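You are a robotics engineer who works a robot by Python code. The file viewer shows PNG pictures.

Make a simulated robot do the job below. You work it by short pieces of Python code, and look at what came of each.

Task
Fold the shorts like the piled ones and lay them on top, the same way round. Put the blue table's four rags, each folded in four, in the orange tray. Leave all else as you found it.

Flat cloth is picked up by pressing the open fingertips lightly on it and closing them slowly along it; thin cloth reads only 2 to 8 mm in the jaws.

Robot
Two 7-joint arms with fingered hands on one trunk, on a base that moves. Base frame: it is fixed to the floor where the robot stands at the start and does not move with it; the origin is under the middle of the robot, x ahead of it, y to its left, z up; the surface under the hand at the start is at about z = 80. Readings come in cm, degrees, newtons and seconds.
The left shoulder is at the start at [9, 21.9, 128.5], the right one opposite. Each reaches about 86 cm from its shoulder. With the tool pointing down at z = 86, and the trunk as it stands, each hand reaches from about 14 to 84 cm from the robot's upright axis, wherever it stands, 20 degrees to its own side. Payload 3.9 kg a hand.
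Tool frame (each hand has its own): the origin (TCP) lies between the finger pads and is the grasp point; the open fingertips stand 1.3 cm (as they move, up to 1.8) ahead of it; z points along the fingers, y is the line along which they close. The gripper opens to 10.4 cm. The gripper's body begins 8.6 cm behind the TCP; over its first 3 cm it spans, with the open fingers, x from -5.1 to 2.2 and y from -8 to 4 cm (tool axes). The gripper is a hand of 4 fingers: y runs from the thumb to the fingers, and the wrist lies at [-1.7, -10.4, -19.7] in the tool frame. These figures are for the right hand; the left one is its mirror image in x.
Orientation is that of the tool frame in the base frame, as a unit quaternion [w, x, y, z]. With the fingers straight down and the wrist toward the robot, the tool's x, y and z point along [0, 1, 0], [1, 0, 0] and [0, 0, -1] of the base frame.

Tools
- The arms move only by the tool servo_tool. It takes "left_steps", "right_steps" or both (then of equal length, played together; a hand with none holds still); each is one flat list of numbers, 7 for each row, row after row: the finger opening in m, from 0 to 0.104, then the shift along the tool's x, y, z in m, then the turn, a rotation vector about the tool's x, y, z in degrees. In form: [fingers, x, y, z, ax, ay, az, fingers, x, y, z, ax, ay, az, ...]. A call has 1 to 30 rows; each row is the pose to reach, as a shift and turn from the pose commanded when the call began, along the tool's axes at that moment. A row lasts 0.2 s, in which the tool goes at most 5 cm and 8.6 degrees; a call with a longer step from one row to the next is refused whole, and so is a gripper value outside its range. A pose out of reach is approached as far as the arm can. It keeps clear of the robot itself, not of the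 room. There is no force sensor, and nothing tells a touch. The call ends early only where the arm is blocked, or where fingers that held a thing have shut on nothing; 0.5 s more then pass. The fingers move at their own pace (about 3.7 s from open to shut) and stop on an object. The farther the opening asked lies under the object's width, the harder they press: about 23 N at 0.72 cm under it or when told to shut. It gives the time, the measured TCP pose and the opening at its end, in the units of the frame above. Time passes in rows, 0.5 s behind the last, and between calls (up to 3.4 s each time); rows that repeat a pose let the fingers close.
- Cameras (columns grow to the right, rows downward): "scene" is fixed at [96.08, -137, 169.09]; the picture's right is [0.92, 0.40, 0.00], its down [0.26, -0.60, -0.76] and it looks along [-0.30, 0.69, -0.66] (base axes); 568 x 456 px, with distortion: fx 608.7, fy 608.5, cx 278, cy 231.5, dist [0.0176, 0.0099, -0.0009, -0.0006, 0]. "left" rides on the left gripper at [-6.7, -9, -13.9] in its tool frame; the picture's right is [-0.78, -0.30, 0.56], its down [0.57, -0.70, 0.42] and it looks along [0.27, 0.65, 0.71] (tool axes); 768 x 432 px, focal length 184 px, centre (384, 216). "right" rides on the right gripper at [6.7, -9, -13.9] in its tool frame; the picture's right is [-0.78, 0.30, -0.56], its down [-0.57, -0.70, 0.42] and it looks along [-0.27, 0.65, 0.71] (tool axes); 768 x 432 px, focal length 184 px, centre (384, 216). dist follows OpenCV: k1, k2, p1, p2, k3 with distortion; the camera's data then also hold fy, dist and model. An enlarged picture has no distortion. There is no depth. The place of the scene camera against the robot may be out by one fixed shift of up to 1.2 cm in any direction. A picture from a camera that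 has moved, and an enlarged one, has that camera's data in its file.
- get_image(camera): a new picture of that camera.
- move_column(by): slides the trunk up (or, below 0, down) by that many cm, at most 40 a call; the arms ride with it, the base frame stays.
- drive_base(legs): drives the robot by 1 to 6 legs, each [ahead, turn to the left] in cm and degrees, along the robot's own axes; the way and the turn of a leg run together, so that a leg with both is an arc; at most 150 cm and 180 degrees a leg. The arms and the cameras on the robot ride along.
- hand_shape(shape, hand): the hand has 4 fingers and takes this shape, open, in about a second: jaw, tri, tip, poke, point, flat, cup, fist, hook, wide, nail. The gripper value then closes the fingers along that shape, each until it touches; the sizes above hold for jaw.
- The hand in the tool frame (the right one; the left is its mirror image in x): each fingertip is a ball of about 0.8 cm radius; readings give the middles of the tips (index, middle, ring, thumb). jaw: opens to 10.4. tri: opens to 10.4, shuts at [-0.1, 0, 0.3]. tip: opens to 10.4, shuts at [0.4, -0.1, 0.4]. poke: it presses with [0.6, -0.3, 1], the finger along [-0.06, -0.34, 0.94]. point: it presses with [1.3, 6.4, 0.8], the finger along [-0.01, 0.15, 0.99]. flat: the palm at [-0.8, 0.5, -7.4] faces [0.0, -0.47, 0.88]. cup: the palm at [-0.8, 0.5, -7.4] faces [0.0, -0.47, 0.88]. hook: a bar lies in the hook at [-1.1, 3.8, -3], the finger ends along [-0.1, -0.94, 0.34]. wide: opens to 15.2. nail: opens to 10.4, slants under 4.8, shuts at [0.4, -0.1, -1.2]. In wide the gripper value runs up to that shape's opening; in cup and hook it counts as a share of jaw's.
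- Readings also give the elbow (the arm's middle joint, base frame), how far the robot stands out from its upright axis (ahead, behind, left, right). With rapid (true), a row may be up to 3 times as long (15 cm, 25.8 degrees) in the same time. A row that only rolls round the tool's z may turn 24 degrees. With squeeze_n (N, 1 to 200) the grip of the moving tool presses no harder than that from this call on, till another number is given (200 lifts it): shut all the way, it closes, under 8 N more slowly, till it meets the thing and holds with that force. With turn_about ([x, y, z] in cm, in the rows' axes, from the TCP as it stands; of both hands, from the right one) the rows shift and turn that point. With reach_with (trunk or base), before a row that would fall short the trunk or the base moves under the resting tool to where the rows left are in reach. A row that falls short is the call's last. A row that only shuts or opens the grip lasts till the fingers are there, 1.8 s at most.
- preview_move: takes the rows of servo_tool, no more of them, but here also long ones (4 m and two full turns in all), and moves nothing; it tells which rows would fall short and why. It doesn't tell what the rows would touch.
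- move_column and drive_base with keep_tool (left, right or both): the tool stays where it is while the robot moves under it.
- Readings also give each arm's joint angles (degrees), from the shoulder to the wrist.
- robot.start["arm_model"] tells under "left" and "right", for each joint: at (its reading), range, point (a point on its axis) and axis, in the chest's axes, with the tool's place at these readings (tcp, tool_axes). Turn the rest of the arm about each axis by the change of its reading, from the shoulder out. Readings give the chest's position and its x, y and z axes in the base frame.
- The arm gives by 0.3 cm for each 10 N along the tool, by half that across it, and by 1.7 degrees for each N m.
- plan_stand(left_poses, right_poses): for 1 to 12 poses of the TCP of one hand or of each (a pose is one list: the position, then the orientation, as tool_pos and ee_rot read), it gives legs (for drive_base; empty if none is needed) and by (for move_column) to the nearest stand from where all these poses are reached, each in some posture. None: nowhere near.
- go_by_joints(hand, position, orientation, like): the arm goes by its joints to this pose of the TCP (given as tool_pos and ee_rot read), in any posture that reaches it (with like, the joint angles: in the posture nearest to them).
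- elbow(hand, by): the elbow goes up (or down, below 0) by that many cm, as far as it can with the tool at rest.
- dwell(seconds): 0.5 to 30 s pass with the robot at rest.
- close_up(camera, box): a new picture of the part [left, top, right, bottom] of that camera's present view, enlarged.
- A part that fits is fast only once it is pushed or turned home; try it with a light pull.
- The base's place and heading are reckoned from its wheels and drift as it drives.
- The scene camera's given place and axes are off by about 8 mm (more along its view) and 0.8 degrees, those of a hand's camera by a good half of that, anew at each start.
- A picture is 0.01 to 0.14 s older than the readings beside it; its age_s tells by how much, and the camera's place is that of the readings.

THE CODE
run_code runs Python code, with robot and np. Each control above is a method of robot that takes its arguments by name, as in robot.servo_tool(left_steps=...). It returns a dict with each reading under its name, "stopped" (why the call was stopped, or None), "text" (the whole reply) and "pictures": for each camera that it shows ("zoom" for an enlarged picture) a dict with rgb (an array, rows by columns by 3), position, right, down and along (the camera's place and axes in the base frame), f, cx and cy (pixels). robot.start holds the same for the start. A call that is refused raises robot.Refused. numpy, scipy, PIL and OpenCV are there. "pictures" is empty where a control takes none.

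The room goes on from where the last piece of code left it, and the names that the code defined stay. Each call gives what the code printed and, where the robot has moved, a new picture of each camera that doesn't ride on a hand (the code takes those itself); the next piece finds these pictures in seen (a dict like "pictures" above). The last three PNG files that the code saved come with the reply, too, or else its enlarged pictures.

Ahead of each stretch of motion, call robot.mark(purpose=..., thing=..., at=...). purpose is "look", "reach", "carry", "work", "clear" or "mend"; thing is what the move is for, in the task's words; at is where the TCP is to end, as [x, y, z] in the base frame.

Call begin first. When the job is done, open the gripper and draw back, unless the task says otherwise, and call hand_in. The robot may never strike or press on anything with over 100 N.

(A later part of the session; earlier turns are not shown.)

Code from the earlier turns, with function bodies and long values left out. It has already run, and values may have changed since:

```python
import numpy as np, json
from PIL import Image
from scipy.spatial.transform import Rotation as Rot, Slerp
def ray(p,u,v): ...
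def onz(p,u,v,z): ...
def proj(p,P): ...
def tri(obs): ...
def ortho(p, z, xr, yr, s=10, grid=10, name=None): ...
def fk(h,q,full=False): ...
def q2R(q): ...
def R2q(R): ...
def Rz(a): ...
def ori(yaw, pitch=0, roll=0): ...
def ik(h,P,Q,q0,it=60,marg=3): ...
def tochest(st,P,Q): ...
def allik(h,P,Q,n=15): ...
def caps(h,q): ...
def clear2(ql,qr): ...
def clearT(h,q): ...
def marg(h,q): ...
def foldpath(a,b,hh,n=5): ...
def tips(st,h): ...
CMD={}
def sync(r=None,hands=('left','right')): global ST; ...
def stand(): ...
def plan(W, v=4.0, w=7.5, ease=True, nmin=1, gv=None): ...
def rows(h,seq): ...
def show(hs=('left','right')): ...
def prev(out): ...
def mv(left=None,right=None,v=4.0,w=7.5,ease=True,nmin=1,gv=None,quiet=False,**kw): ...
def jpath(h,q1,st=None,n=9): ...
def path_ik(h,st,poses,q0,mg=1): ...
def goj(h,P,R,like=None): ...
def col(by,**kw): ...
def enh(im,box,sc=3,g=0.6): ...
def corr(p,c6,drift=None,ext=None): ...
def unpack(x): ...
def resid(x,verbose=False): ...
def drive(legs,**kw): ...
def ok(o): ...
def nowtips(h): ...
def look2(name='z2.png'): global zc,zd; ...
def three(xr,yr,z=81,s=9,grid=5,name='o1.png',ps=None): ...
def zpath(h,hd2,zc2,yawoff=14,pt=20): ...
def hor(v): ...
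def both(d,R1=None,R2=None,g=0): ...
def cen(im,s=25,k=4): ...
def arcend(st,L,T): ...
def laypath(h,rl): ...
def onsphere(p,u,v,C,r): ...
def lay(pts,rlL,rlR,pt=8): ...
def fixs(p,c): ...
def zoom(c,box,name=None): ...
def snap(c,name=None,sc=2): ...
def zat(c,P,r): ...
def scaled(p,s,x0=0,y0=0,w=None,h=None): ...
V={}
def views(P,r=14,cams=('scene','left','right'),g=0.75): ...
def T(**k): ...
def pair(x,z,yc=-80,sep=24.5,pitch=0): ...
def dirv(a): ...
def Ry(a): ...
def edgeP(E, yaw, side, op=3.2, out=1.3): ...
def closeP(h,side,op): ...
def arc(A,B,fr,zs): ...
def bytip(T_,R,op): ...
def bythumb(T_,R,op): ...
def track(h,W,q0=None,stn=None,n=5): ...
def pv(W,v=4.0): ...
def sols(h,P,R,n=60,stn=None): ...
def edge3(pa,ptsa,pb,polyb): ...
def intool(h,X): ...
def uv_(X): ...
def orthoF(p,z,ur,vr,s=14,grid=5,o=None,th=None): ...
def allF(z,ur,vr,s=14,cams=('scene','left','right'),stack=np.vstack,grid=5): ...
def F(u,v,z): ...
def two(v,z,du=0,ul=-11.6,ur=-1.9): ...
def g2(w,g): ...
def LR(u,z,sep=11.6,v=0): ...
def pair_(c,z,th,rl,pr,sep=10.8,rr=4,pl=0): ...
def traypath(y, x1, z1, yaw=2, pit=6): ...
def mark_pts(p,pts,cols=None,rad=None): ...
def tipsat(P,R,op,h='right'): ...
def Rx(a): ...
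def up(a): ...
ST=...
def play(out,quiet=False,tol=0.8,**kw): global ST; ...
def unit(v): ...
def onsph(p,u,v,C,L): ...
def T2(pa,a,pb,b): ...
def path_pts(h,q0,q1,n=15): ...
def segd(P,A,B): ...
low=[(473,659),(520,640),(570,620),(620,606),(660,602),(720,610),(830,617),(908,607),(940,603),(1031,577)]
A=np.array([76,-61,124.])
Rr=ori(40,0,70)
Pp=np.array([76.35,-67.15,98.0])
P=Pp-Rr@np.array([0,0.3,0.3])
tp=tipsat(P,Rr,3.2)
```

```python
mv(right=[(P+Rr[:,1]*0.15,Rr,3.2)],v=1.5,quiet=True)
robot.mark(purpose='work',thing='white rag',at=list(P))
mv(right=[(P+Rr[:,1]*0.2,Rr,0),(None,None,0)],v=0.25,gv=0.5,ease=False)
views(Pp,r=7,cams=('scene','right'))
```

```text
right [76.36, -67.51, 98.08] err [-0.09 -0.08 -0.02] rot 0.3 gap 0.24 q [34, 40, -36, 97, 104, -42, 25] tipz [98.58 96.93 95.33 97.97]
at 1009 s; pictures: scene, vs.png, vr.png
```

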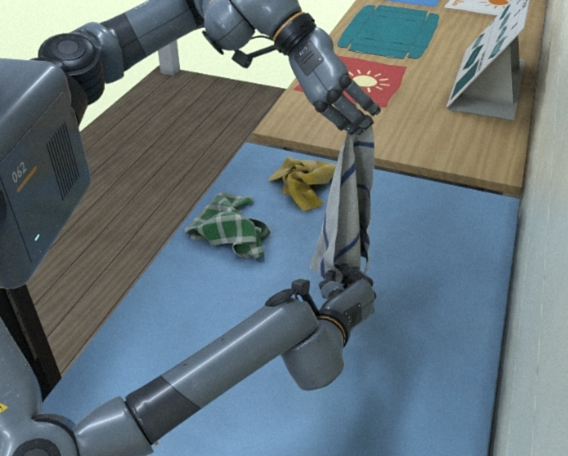

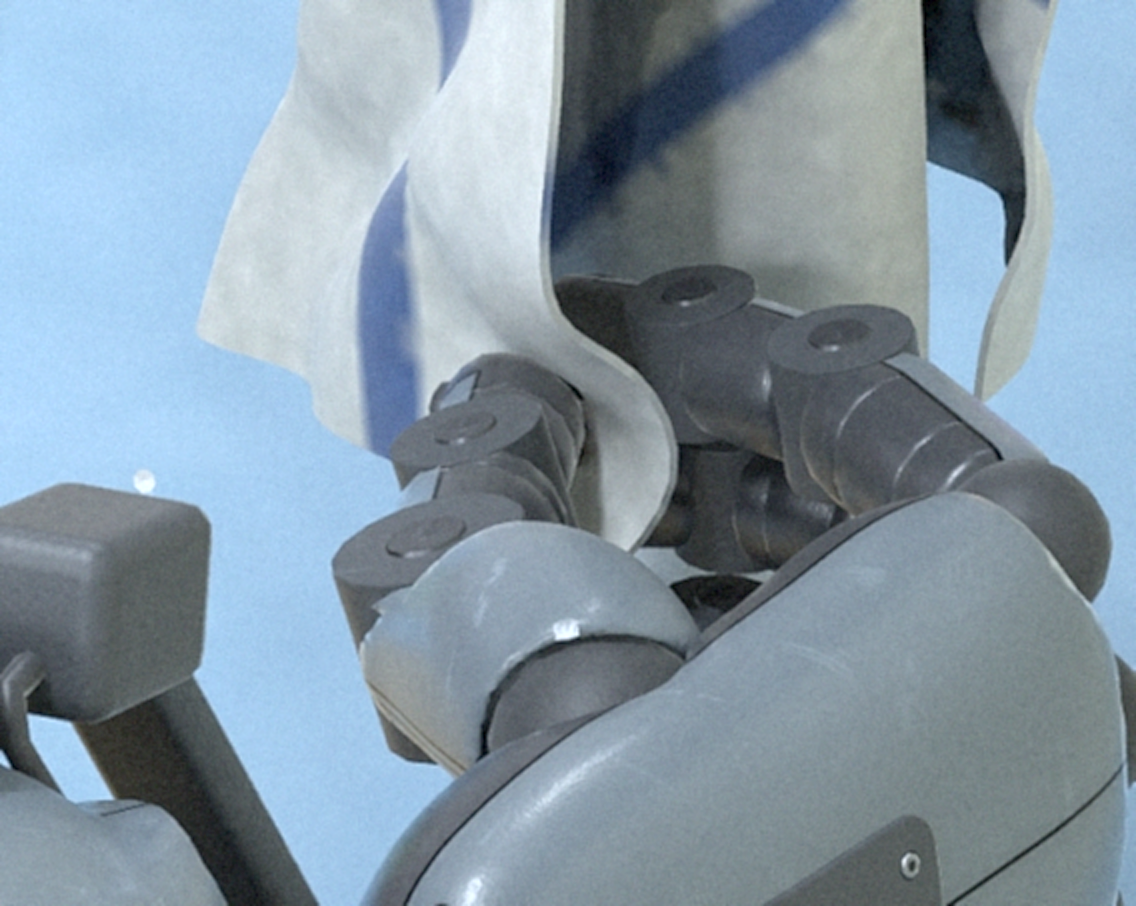

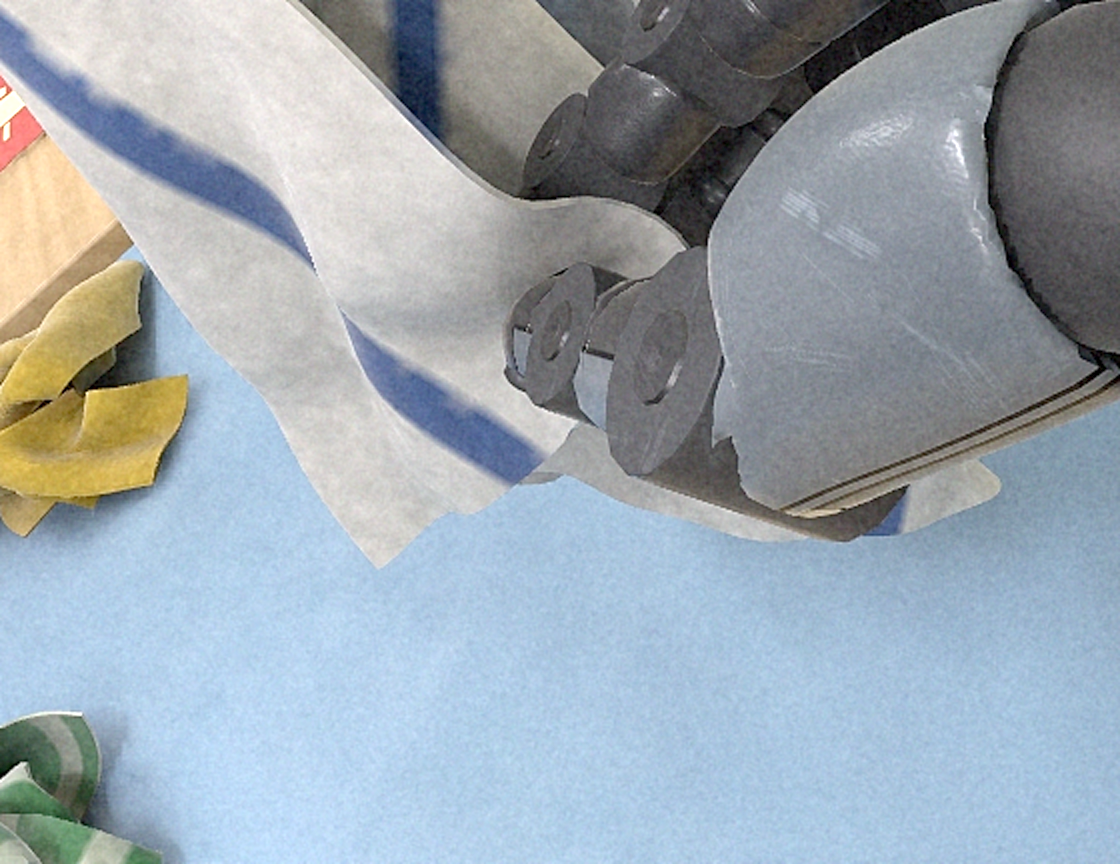

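```python
TH=15.7; U=dirv(TH); Vv=dirv(TH+90); M0=np.array([22.2,-85.9,0.]); print(U,Vv,stand())
def spreadW(L,cu,cv,zf,Rl1,Rr1,zs=(124,123,117)):
    Pl,Rl0,_=CMD['left']; Pr,Rr0,_=CMD['right']
    d=Pr-Pl; ph0=np.degrees(np.arcsin(-d[2]/np.linalg.norm(d))); L0=np.linalg.norm(d)
    Pl1=F(cu,cv+L/2,zf)
    sl=Slerp([0,1],Rot.from_matrix([Rl0,Rl1])); sr=Slerp([0,1],Rot.from_matrix([Rr0,Rr1]))
    WL=[];WR=[]
    h0=d.copy(); h0[2]=0; h0=unit(h0)
    for t,z in zip((0.28,0.54,0.8,1),list(zs)+[zf]):
        ph=np.radians(ph0*(1-t)); p=Pl+(Pl1-Pl)*t; p[2]=z
        hd=unit(h0*(1-min(1,2*t))+(-Vv)*min(1,2*t))
        Lt=L if t==1 else min(L0,L)-0.9
        WL.append((p,sl(t).as_matrix(),0)); WR.append((p+Lt*(hd*np.cos(ph)+np.array([0,0,-np.sin(ph)])),sr(t).as_matrix(),0))
    return WL,WR
WL,WR=spreadW(26.6,66,0,112,ori(TH,0,-6),ori(TH,0,6))
ZL=[(F(u,13.3,z),ori(TH,p,-6),0) for u,z,p in [(43,92,10),(60,82.7,-20)]]
ZR=[(F(u,-13.3,z),ori(TH,p,6),0) for u,z,p in [(43,92,10),(60,82.7,-20)]]
track('left',WL+ZL+[(F(58,20,92),ori(TH-40,0,0),0),(F(49,0,81.3),ori(TH-90,0,3),0)])
track('right',WR+ZR+[(F(62,-20,92),ori(TH+40,0,0),0),(F(56.3,0,81.3),ori(TH+90,0,3),0)])
```

```text
[0.96269175 0.27060045 0.        ] [-0.27060045  0.96269175  0.        ] (22.18, -85.87, np.float64(15.747073321169912), 120.53)
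left [ 78. -59. 124.] [ 83  71 -53 120  69 -67  11] 0.0
left [ 79. -58. 123.] [ 87  69 -59 113  70 -70  30] 0.0
left [ 81. -56. 117.] [ 86  68 -66 109  69 -69  51] 0.0
left [ 82. -55. 112.] [ 84  66 -70 105  70 -68  65] 0.0
left [ 60. -61.  92.] [-18   7 -31 141 -17 -77  24] 0.0
left [ 76. -57.  83.] [ 29  17 -24  87  23 -88  34] 0.0
left [ 73. -51.  92.] [ 22  48 -22 112  56 -70  -1] 0.0
left [ 69. -73.  81.] [ 34  36 -51 105  67 -62 -35] 0.0
right [ 80. -74. 103.] [ 38  51 -32 107  87 -51  44] 0.0
right [ 85. -78. 108.] [ 49  58 -34 107  79 -62  51] 0.0
right [ 88. -80. 110.] [ 62  62 -46 106  70 -68  58] 0.0
right [ 89. -81. 112.] [ 76  63 -60 105  66 -74  62] 0.0
right [ 67. -87.  92.] [-19   5 -31 141 -17 -77  22] 0.0
right [ 84. -82.  83.] [ 29  17 -23  87  23 -88  33] 0.0
right [ 87. -88.  92.] [ 29  44 -23 102  57 -70  -5] 0.0
right [ 76. -71.  81.] [ 45  28 -48  81  79 -68 -46] 0.0
at 1009 s; pictures: none, as the robot has not moved
```

```python
WL,WR=spreadW(26.6,68,0,111,ori(TH,0,-6),ori(TH,0,6))
robot.mark(purpose='work',thing='white rag',at=list(WR[-1][0]))
mv(left=WL,right=WR,v=3.0,w=6.5)
views(F(68,0,97),r=22)
```

```text
left [84.2, -54.73, 110.93] err [ 0.14 -0.03 -0.07] rot 0.3 gap 0.0 q [73, 57, -56, 99, 62, -75, 59] tipz [110.53 110.47 110.61 110.79]
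right [91.19, -80.32, 111.0] err [-0.07 -0.02  0.  ] rot 0.4 gap 0.24 q [71, 56, -53, 99, 61, -76, 58] tipz [110.65 110.67 110.8  110.86]
at 1014 s; pictures: scene, vs.png, vl.png, vr.png
```

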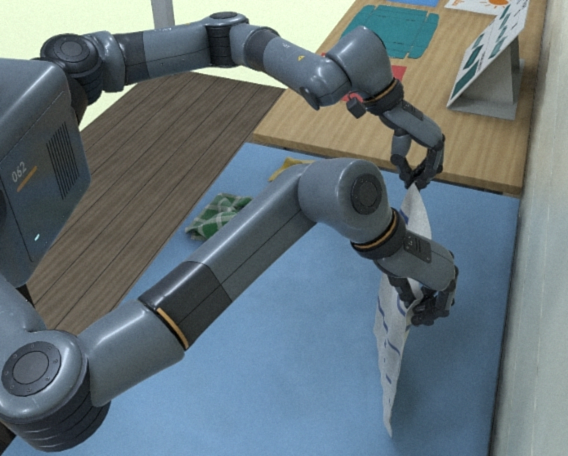

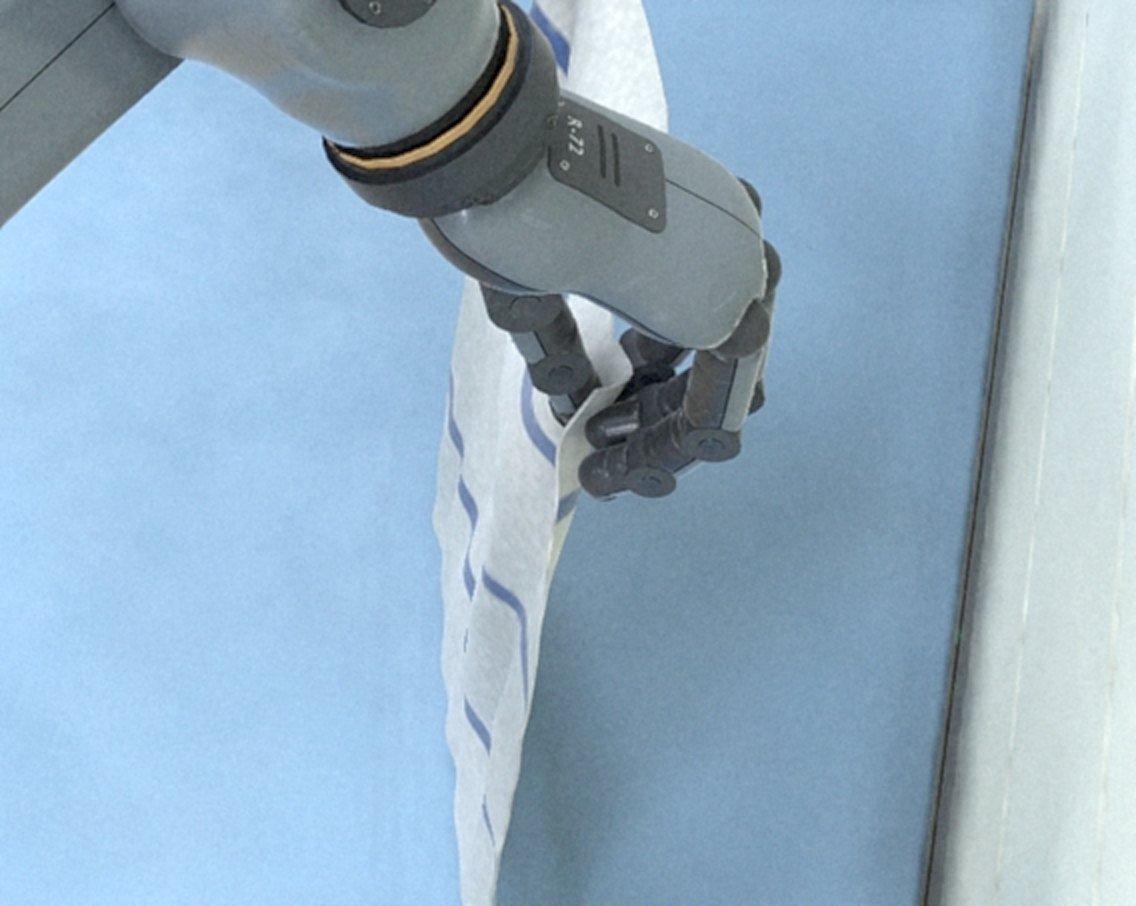

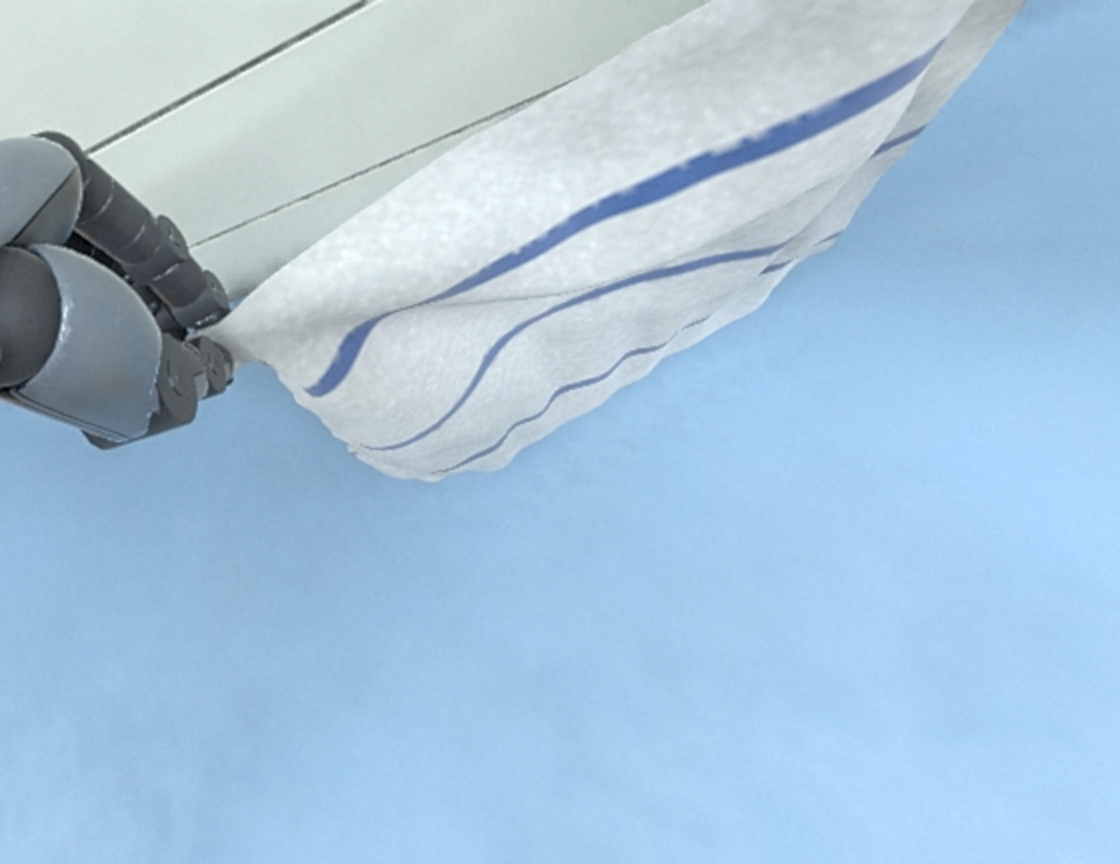

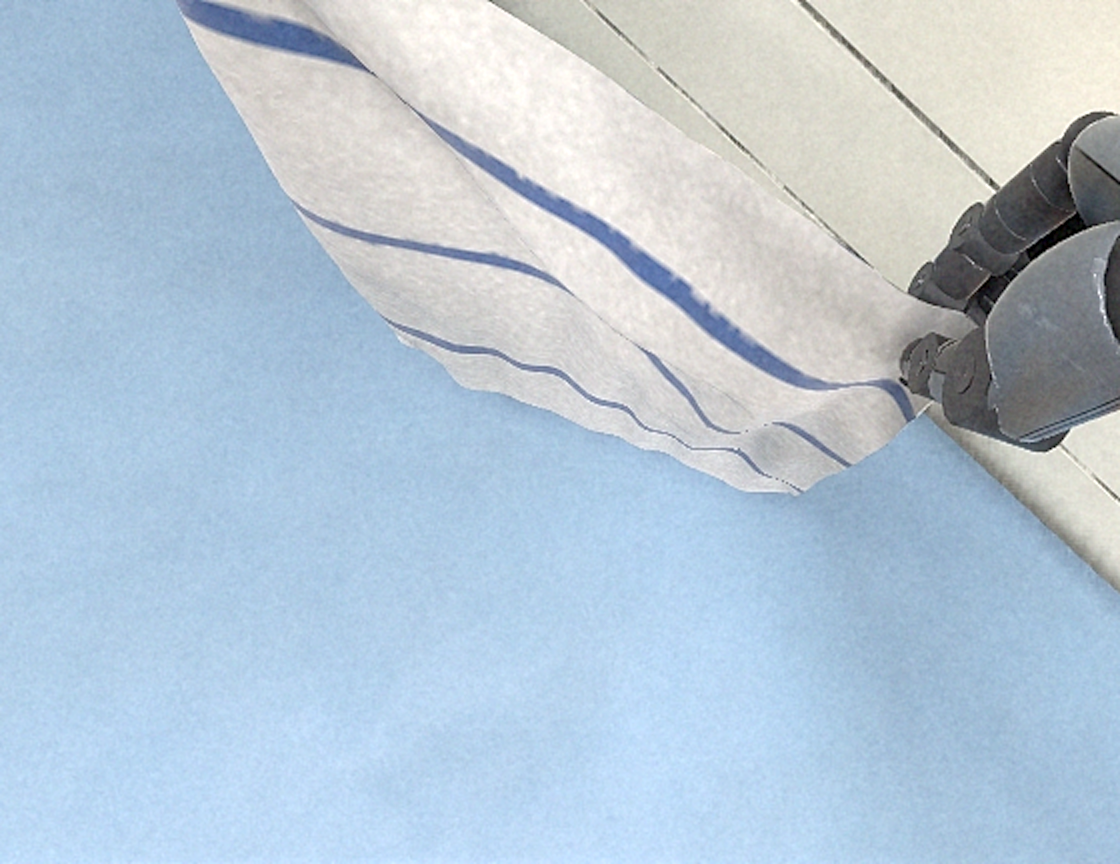

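```python
look2('a.png')
z1=zat('scene',CMD['left'][0],5); Image.fromarray(scaled(z1,2)['rgb']).save('b.png')
pl=snap('left'); pr=snap('right'); ps=snap('scene')
zl=zat('left',F(68,0,84),20); zr=zat('right',F(68,0,84),20)
Image.fromarray(np.vstack([zl['rgb'],zr['rgb']])).save('c.png'); print(zl['rgb'].shape)
```

```text
(432, 768, 3)
at 1014 s; pictures: a.png, b.png, c.png
```

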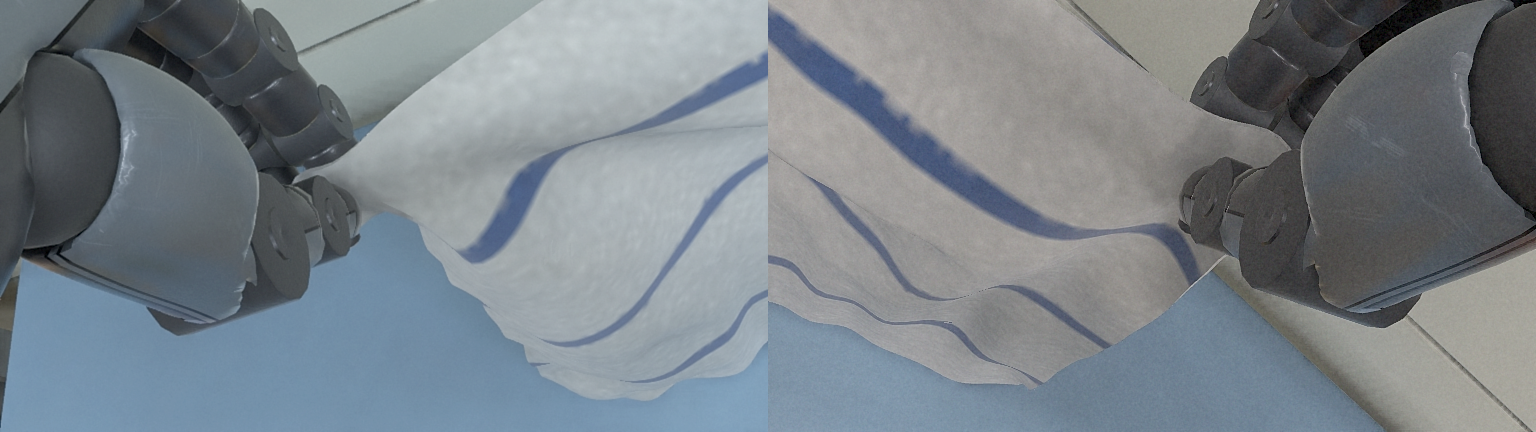

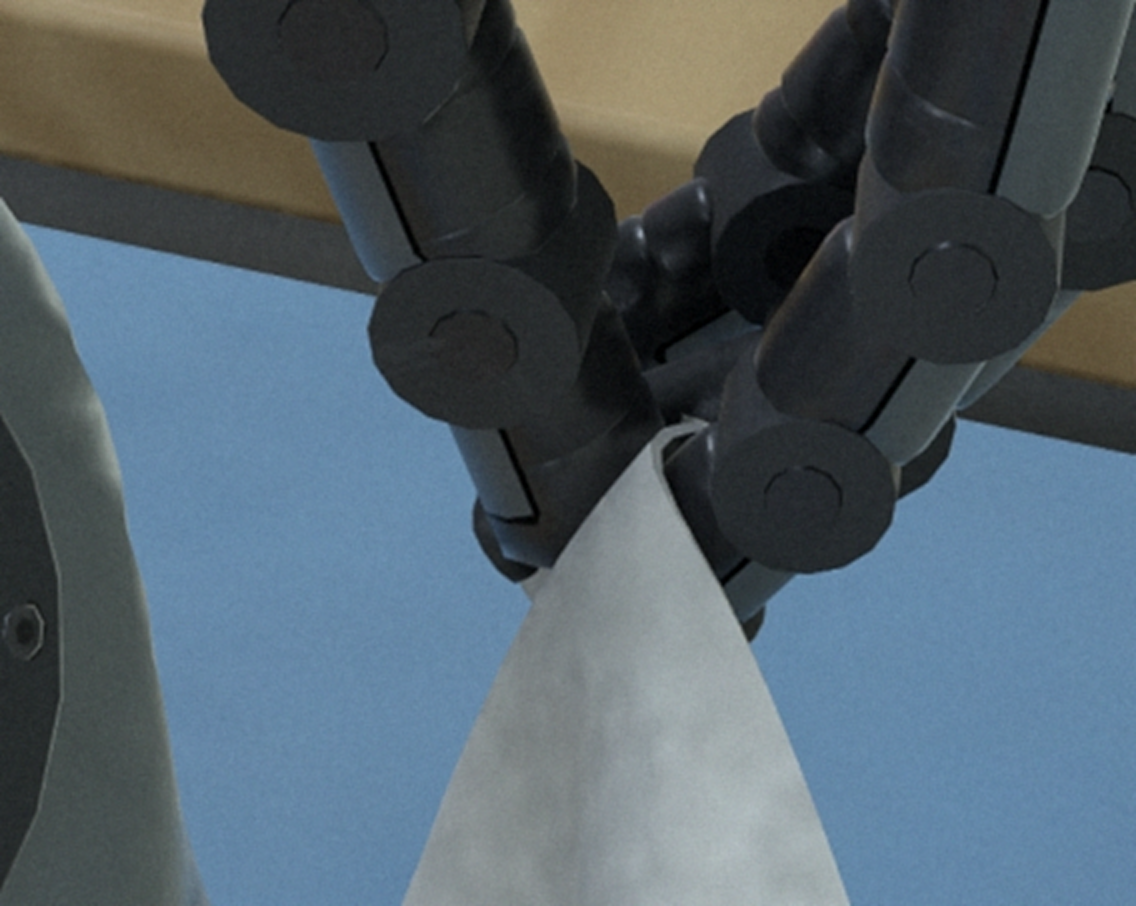

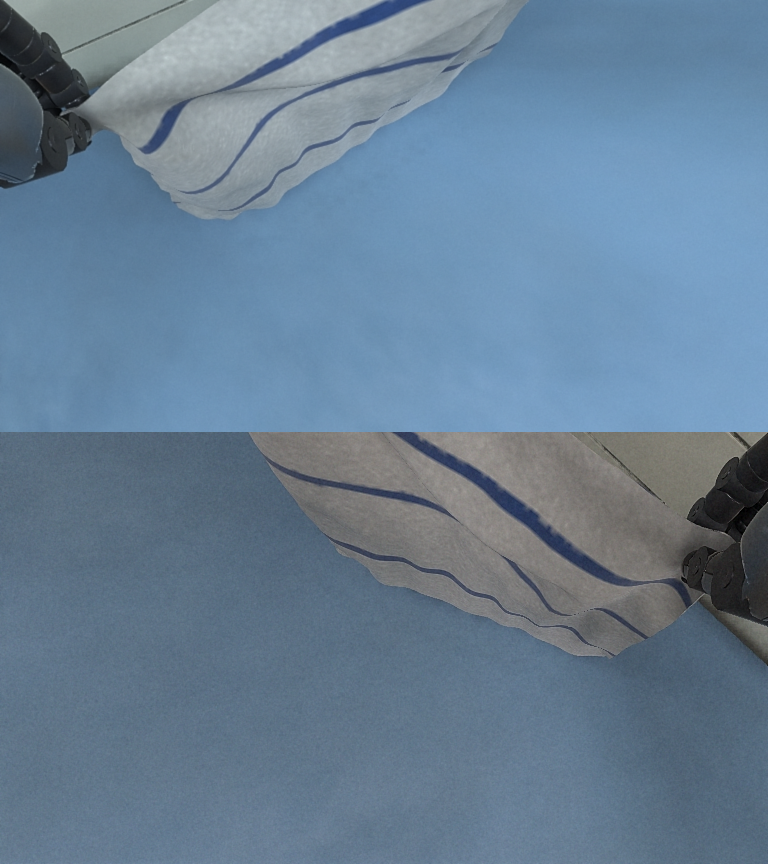

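```python
def two(path,L,rl=-6,rr=6,g=0):
    return [(F(u,v+L/2,z),ori(TH,p,rl),g) for u,v,z,p in path],[(F(u,v-L/2,z),ori(TH,p,rr),g) for u,v,z,p in path]
WL,WR=two([(65.5,0,108.6,3),(59,0,104,7),(52,0,98,10),(45.8,0,92,8)],26.8)
robot.mark(purpose='work',thing='white rag',at=list(WR[-1][0]))
mv(left=WL,right=WR,v=2.0)
```

```text
left [62.66, -60.63, 92.02] err [-0.01 -0.02  0.02] rot 0.4 gap 0.0 q [35, 76, -69, 143, 9, -67, 94] tipz [91.73 91.68 91.77 91.85]
right [69.85, -86.48, 92.06] err [-0.07 -0.07  0.06] rot 0.1 gap 0.24 q [31, 75, -66, 143, 8, -68, 92] tipz [91.97 91.83 91.92 91.88]
at 1018 s; pictures: scene
```

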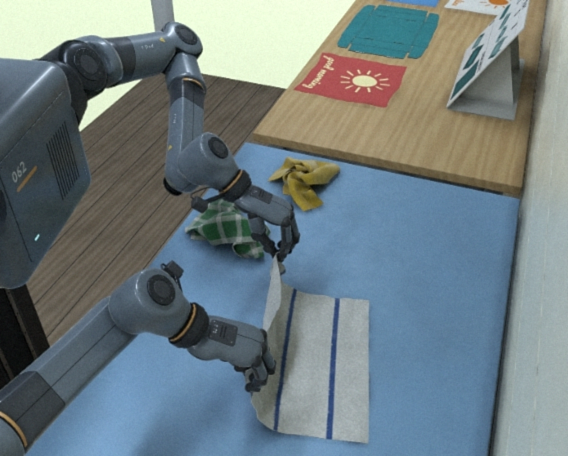

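```python
z=zat('scene',F(55,0,82),22); z=scaled(z,2); V['s']=z
Image.fromarray(orthoF(z,80.4,(38,72),(-22,22),s=24,grid=2)).save('o1.png'); Image.fromarray(z['rgb']).save('vs.png'); look2('a.png')
```

```text
at 1018 s; pictures: o1.png, vs.png, a.png
```

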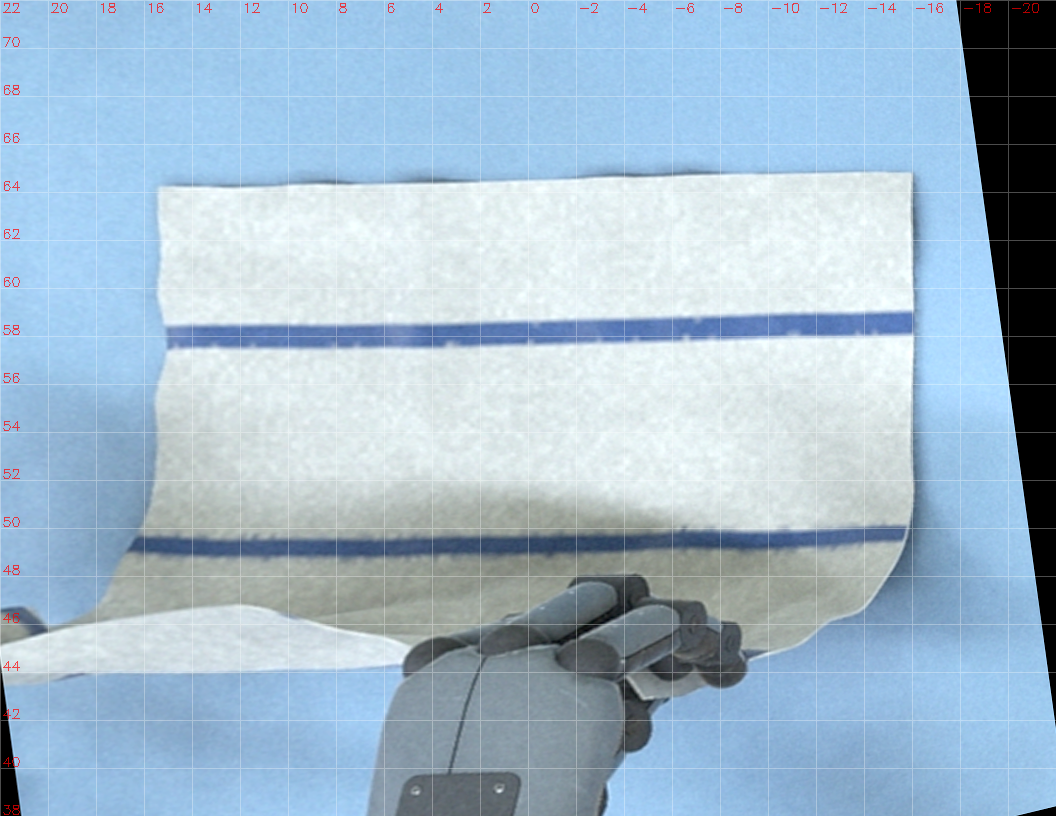

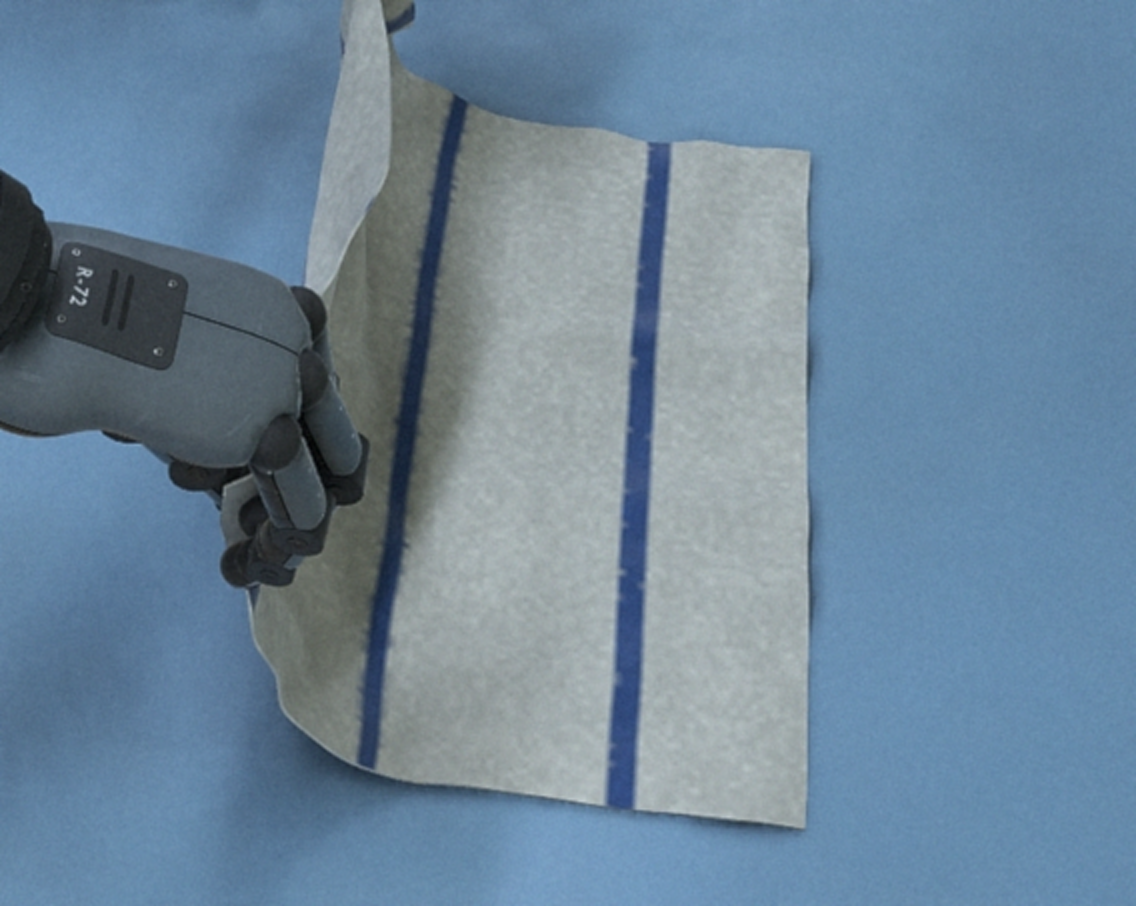

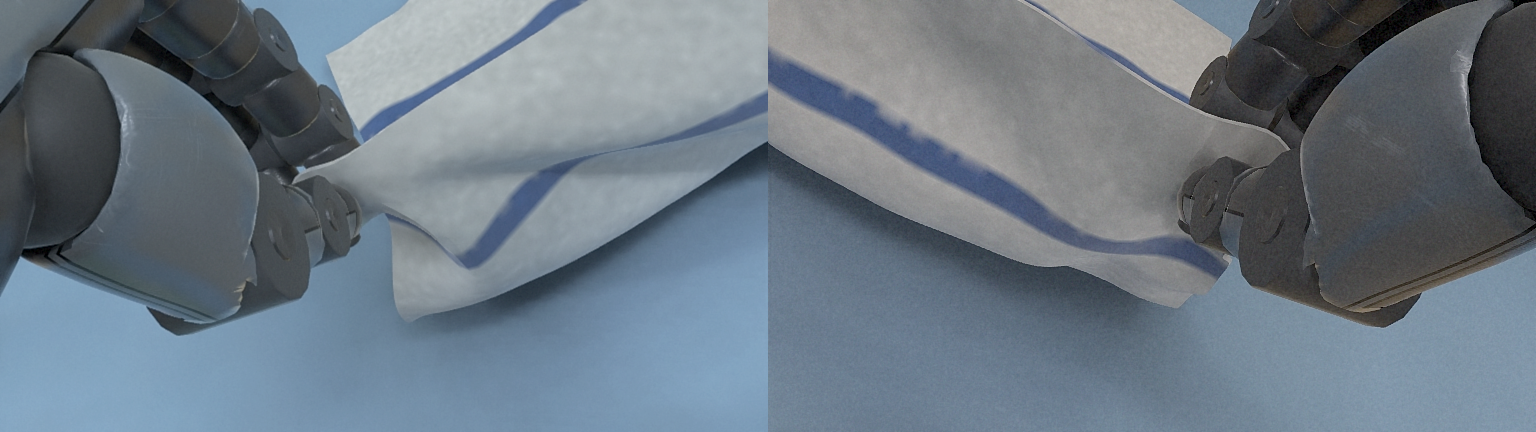

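```python
pth=[(50.5,92,0,27.1),(56.5,89.3,-10,27.4),(60.8,85.6,-17,27.6),(62.9,82.7,-20,27.7)]
WL=[(F(u,0.05+L/2,z),ori(TH,p,-6),0) for u,z,p,L in pth]; WR=[(F(u,0.05-L/2,z),ori(TH,p,6),0) for u,z,p,L in pth]
robot.mark(purpose='work',thing='white rag',at=list(WR[-1][0]))
mv(left=WL,right=WR,v=[2.2,2.2,1.8,1.2])
z=zat('scene',F(57,0,82),20); z=scaled(z,2); V['s']=z
Image.fromarray(z['rgb']).save('vs.png'); look2('a.png')
```

```text
left [78.96, -55.41, 82.67] err [-0.03  0.09 -0.03] rot 0.3 gap 0.0 q [56, 46, -69, 86, 61, -63, 57] tipz [82.02 81.85 82.21 82.68]
right [86.42, -82.22, 82.66] err [-0.07 -0.06 -0.04] rot 0.3 gap 0.24 q [54, 46, -66, 86, 59, -64, 56] tipz [82.06 82.14 82.35 82.79]
at 1021 s; pictures: scene, vs.png, a.png
```

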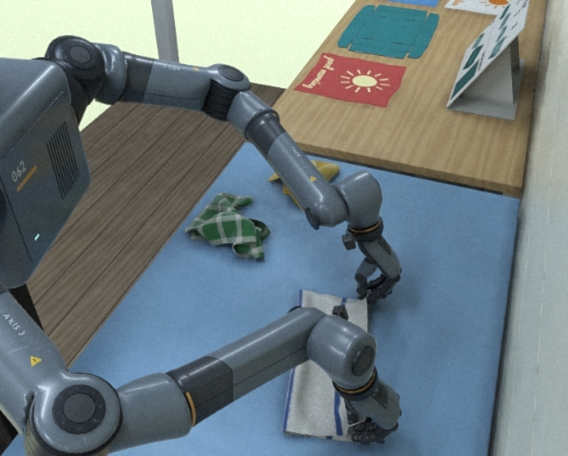

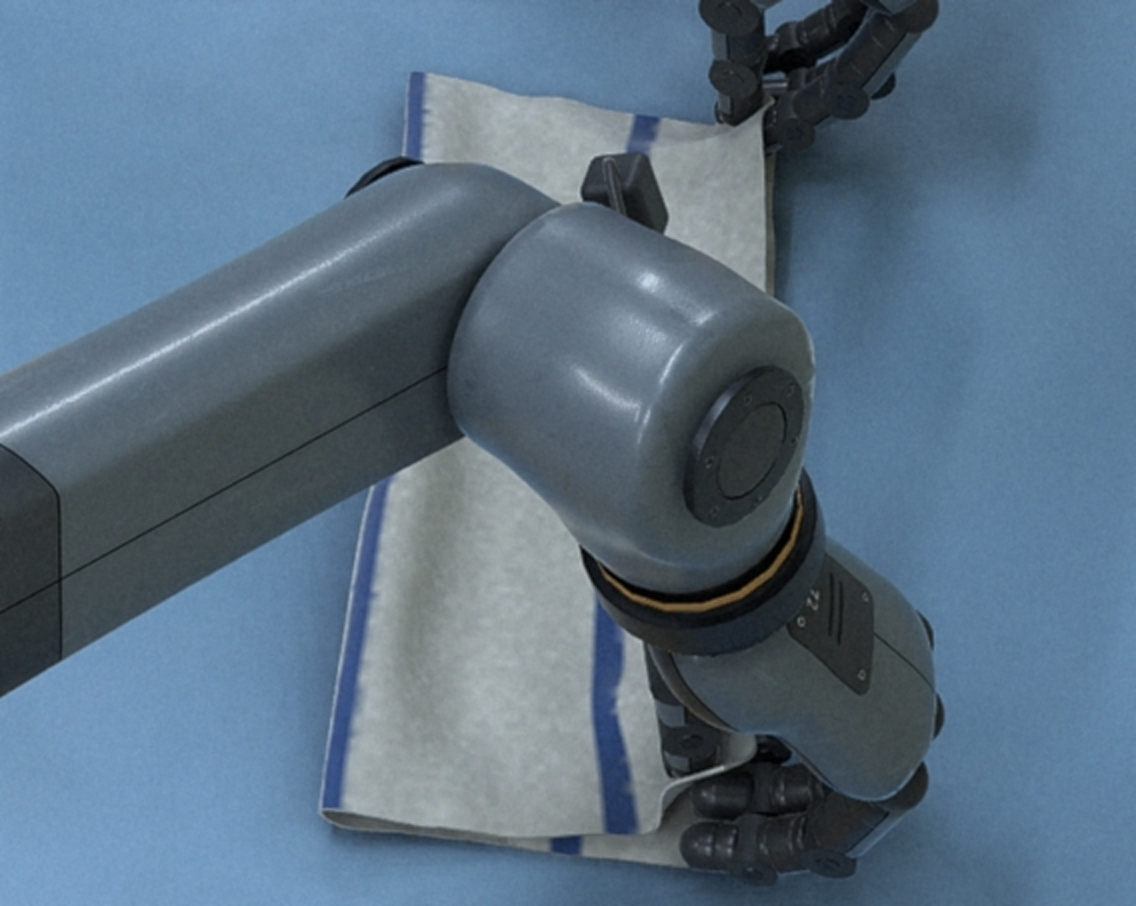

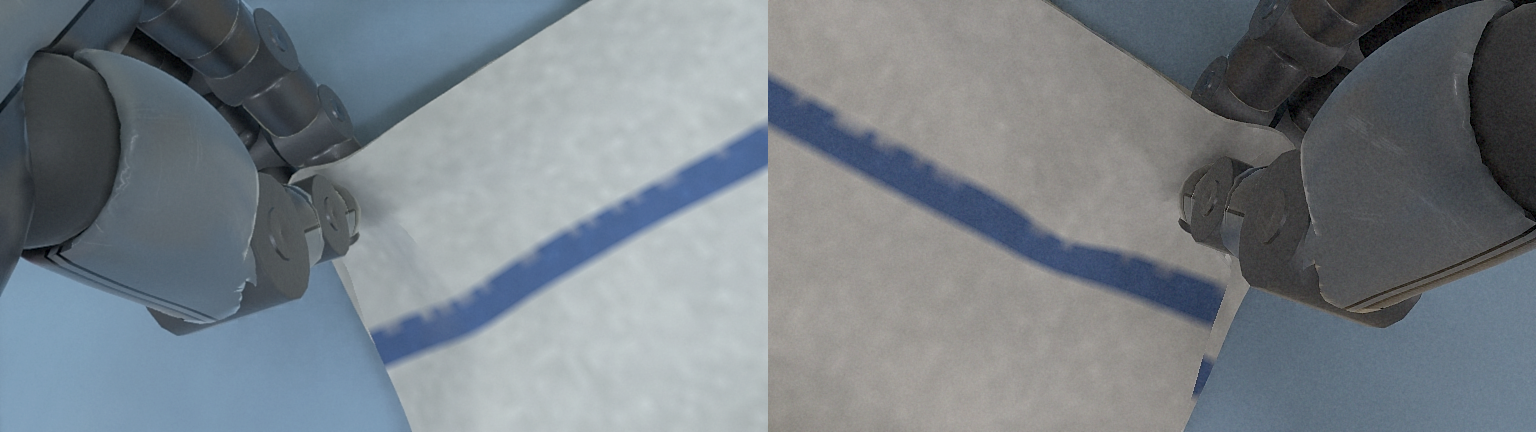

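```python
robot.mark(purpose='clear',thing='white rag',at=list(F(67,-15,90)))
def rel(h,s,u0,v0):
    R=CMD[h][1]
    return [(F(u0+0.3,v0,82.6),R,1.8),(F(u0+2.2,v0+0.3*s,82.5),R,2.4),(F(u0+4.2,v0+0.6*s,82.9),R,2.4)]
mv(left=rel('left',1,62.9,13.9),right=rel('right',-1,62.9,-13.8),v=0.9,gv=0.5,ease=False,quiet=True)
mv(left=[(F(67.5,15,86),ori(TH-5,-14,-5),3.2),(F(62,16,94),ori(TH-35,0,-3),5)],right=[(F(67.5,-15,86),ori(TH+5,-14,5),3.2),(F(66,-19,94),ori(TH+35,0,3),5)],v=3)
z=zat('scene',F(57,0,82),20); z=scaled(z,2); V['s']=z
Image.fromarray(z['rgb']).save('vs.png'); allF(80.7,(44,70),(-20,20),s=14,grid=2,cams=('left','right'))
```

```text
left [77.51, -53.62, 94.04] err [-0.05  0.1   0.04] rot 0.4 gap 4.84 q [56, 67, -62, 107, 70, -47, 21] tipz [93.67 93.56 93.87 93.68]
right [90.82, -86.4, 94.06] err [-0.06 -0.07  0.06] rot 0.3 gap 4.88 q [56, 63, -58, 96, 77, -49, 9] tipz [93.65 93.56 93.85 93.81]
at 1026 s; pictures: scene, vs.png, o1.png
```

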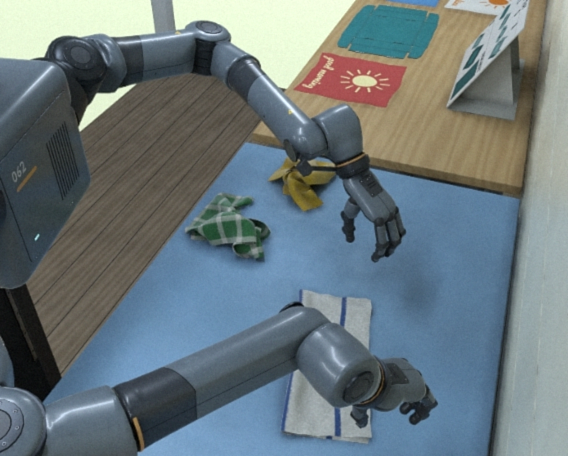

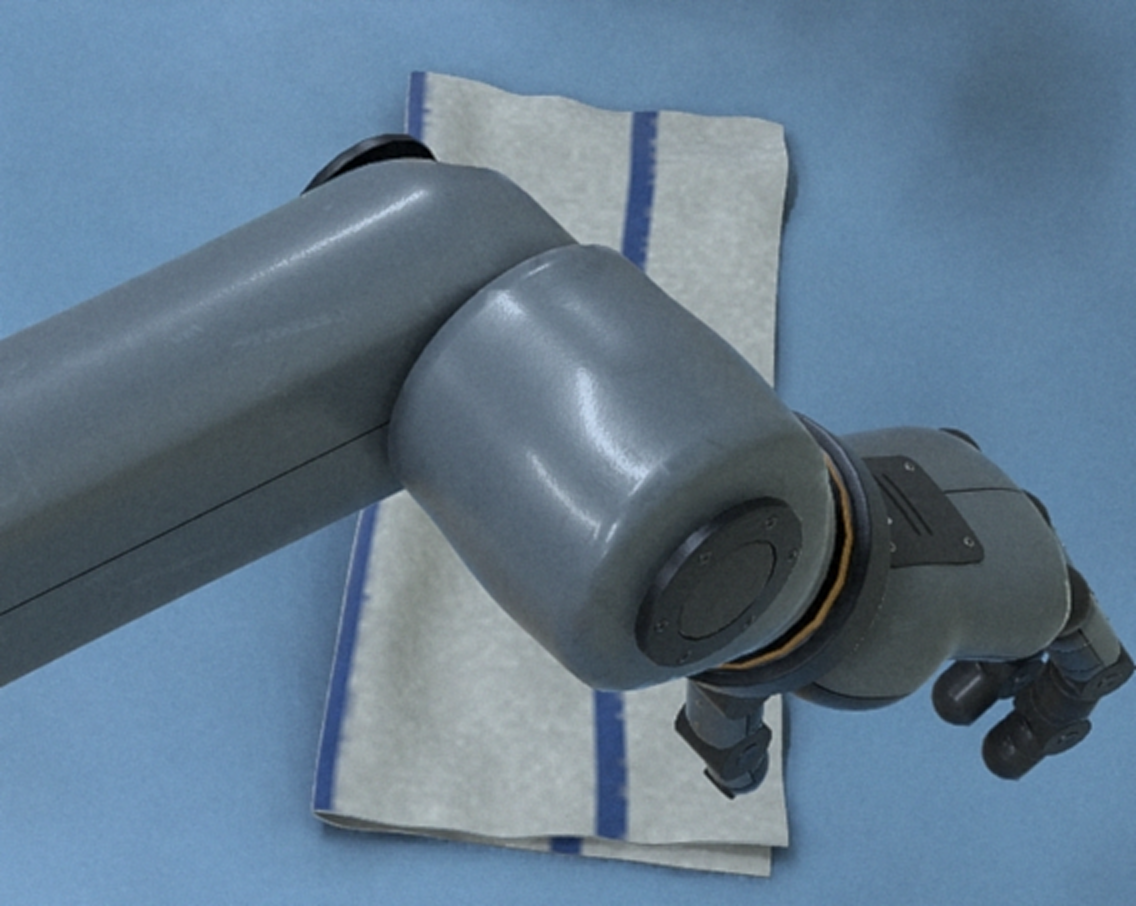

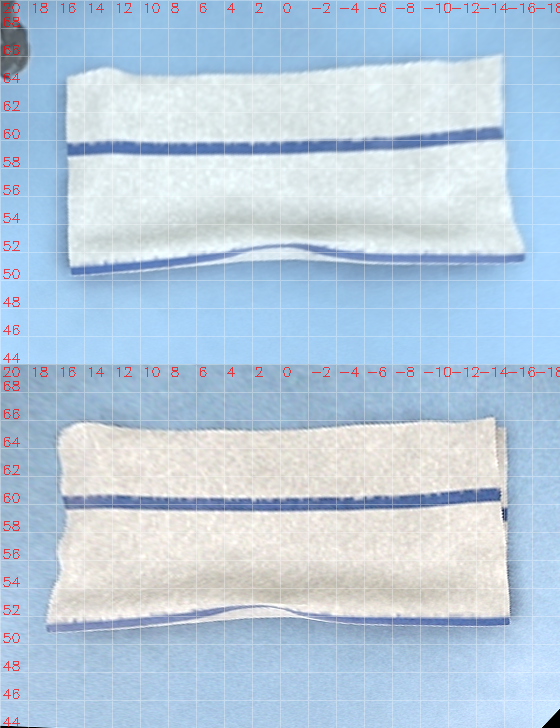

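```python
vm=-0.1; uL,uR=51.5,58.6
RL=ori(TH-90,0,3); RR=ori(TH+90,0,4)
WL=[(F(53,7,91),ori(TH-75,0,3),6.2),(F(uL,vm,85.5),RL,6.4),(F(uL,vm,81.6),RL,6.4)]
WR=[(F(62,-8,91),ori(TH+75,0,4),6.2),(F(uR,vm,85.5),RR,6.4),(F(uR,vm,81.6),RR,6.4)]
track('left',WL); track('right',WR); pv({'left':WL,'right':WR})
```

```text
left [ 71. -65.  91.] [ 54  62 -63 115  82 -48 -16] 0.0
left [ 72. -72.  86.] [ 53  46 -65 105  82 -52 -31] 0.0
left [ 72. -72.  82.] [ 48  42 -64 101  79 -51 -34] 0.0
right [ 84. -77.  91.] [ 58  46 -54  85  95 -62 -34] 0.0
right [ 79. -70.  86.] [ 56  32 -56  78  92 -65 -45] 0.0
right [ 79. -70.  82.] [ 53  29 -55  73  89 -64 -49] 0.0
every row is in reach
left fingertips at the last pose, as now bent (base frame): [[71.7, -75.3, 81.1], [73.8, -74.9, 81.2], [75.8, -74.3, 81.7], [71.0, -68.8, 81.3]]
right fingertips at the last pose, as now bent (base frame): [[76.7, -67.4, 81.3], [78.7, -66.8, 81.1], [80.7, -66.2, 81.4], [79.4, -73.4, 81.3]]
at 1026 s; pictures: scene
```

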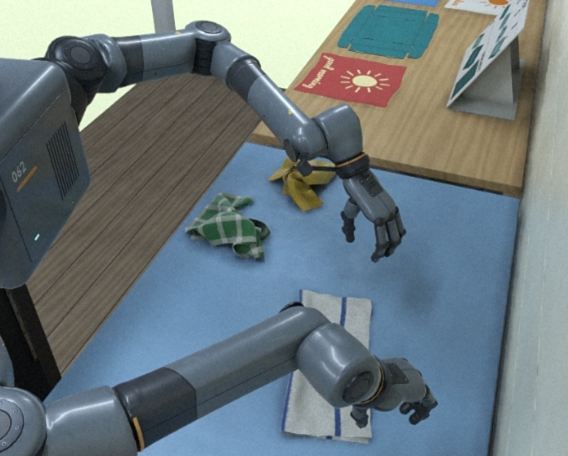

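```python
vm=-0.15; uL,uR=51.9,59.0
RL=ori(TH-90,0,2); RR=ori(TH+90,0,4)
WL=[(F(53,7,91),ori(TH-75,0,3),6.2),(F(uL,vm,85.5),RL,6.4),(F(uL,vm,81.5),RL,6.4)]
WR=[(F(62.5,-8,91),ori(TH+75,0,4),6.2),(F(uR,vm,85.5),RR,6.4),(F(uR,vm,81.5),RR,6.4)]
robot.mark(purpose='reach',thing='white rag',at=list(WR[-1][0]))
mv(left=WL,right=WR,v=[3.5,3,1.3])
views(F(56,0,82),r=12)
```

```text
left [72.18, -71.96, 81.44] err [-0.02  0.04 -0.06] rot 0.7 gap 6.44 q [56, 44, -72, 99, 85, -46, -34] tipz [81.05 81.03 81.46 81.14]
right [78.89, -70.12, 81.68] err [-0.15 -0.04  0.18] rot 0.2 gap 6.24 q [58, 31, -62, 72, 97, -60, -51] tipz [81.33 81.2  81.44 81.34]
at 1029 s; pictures: scene, vs.png, vl.png, vr.png
```

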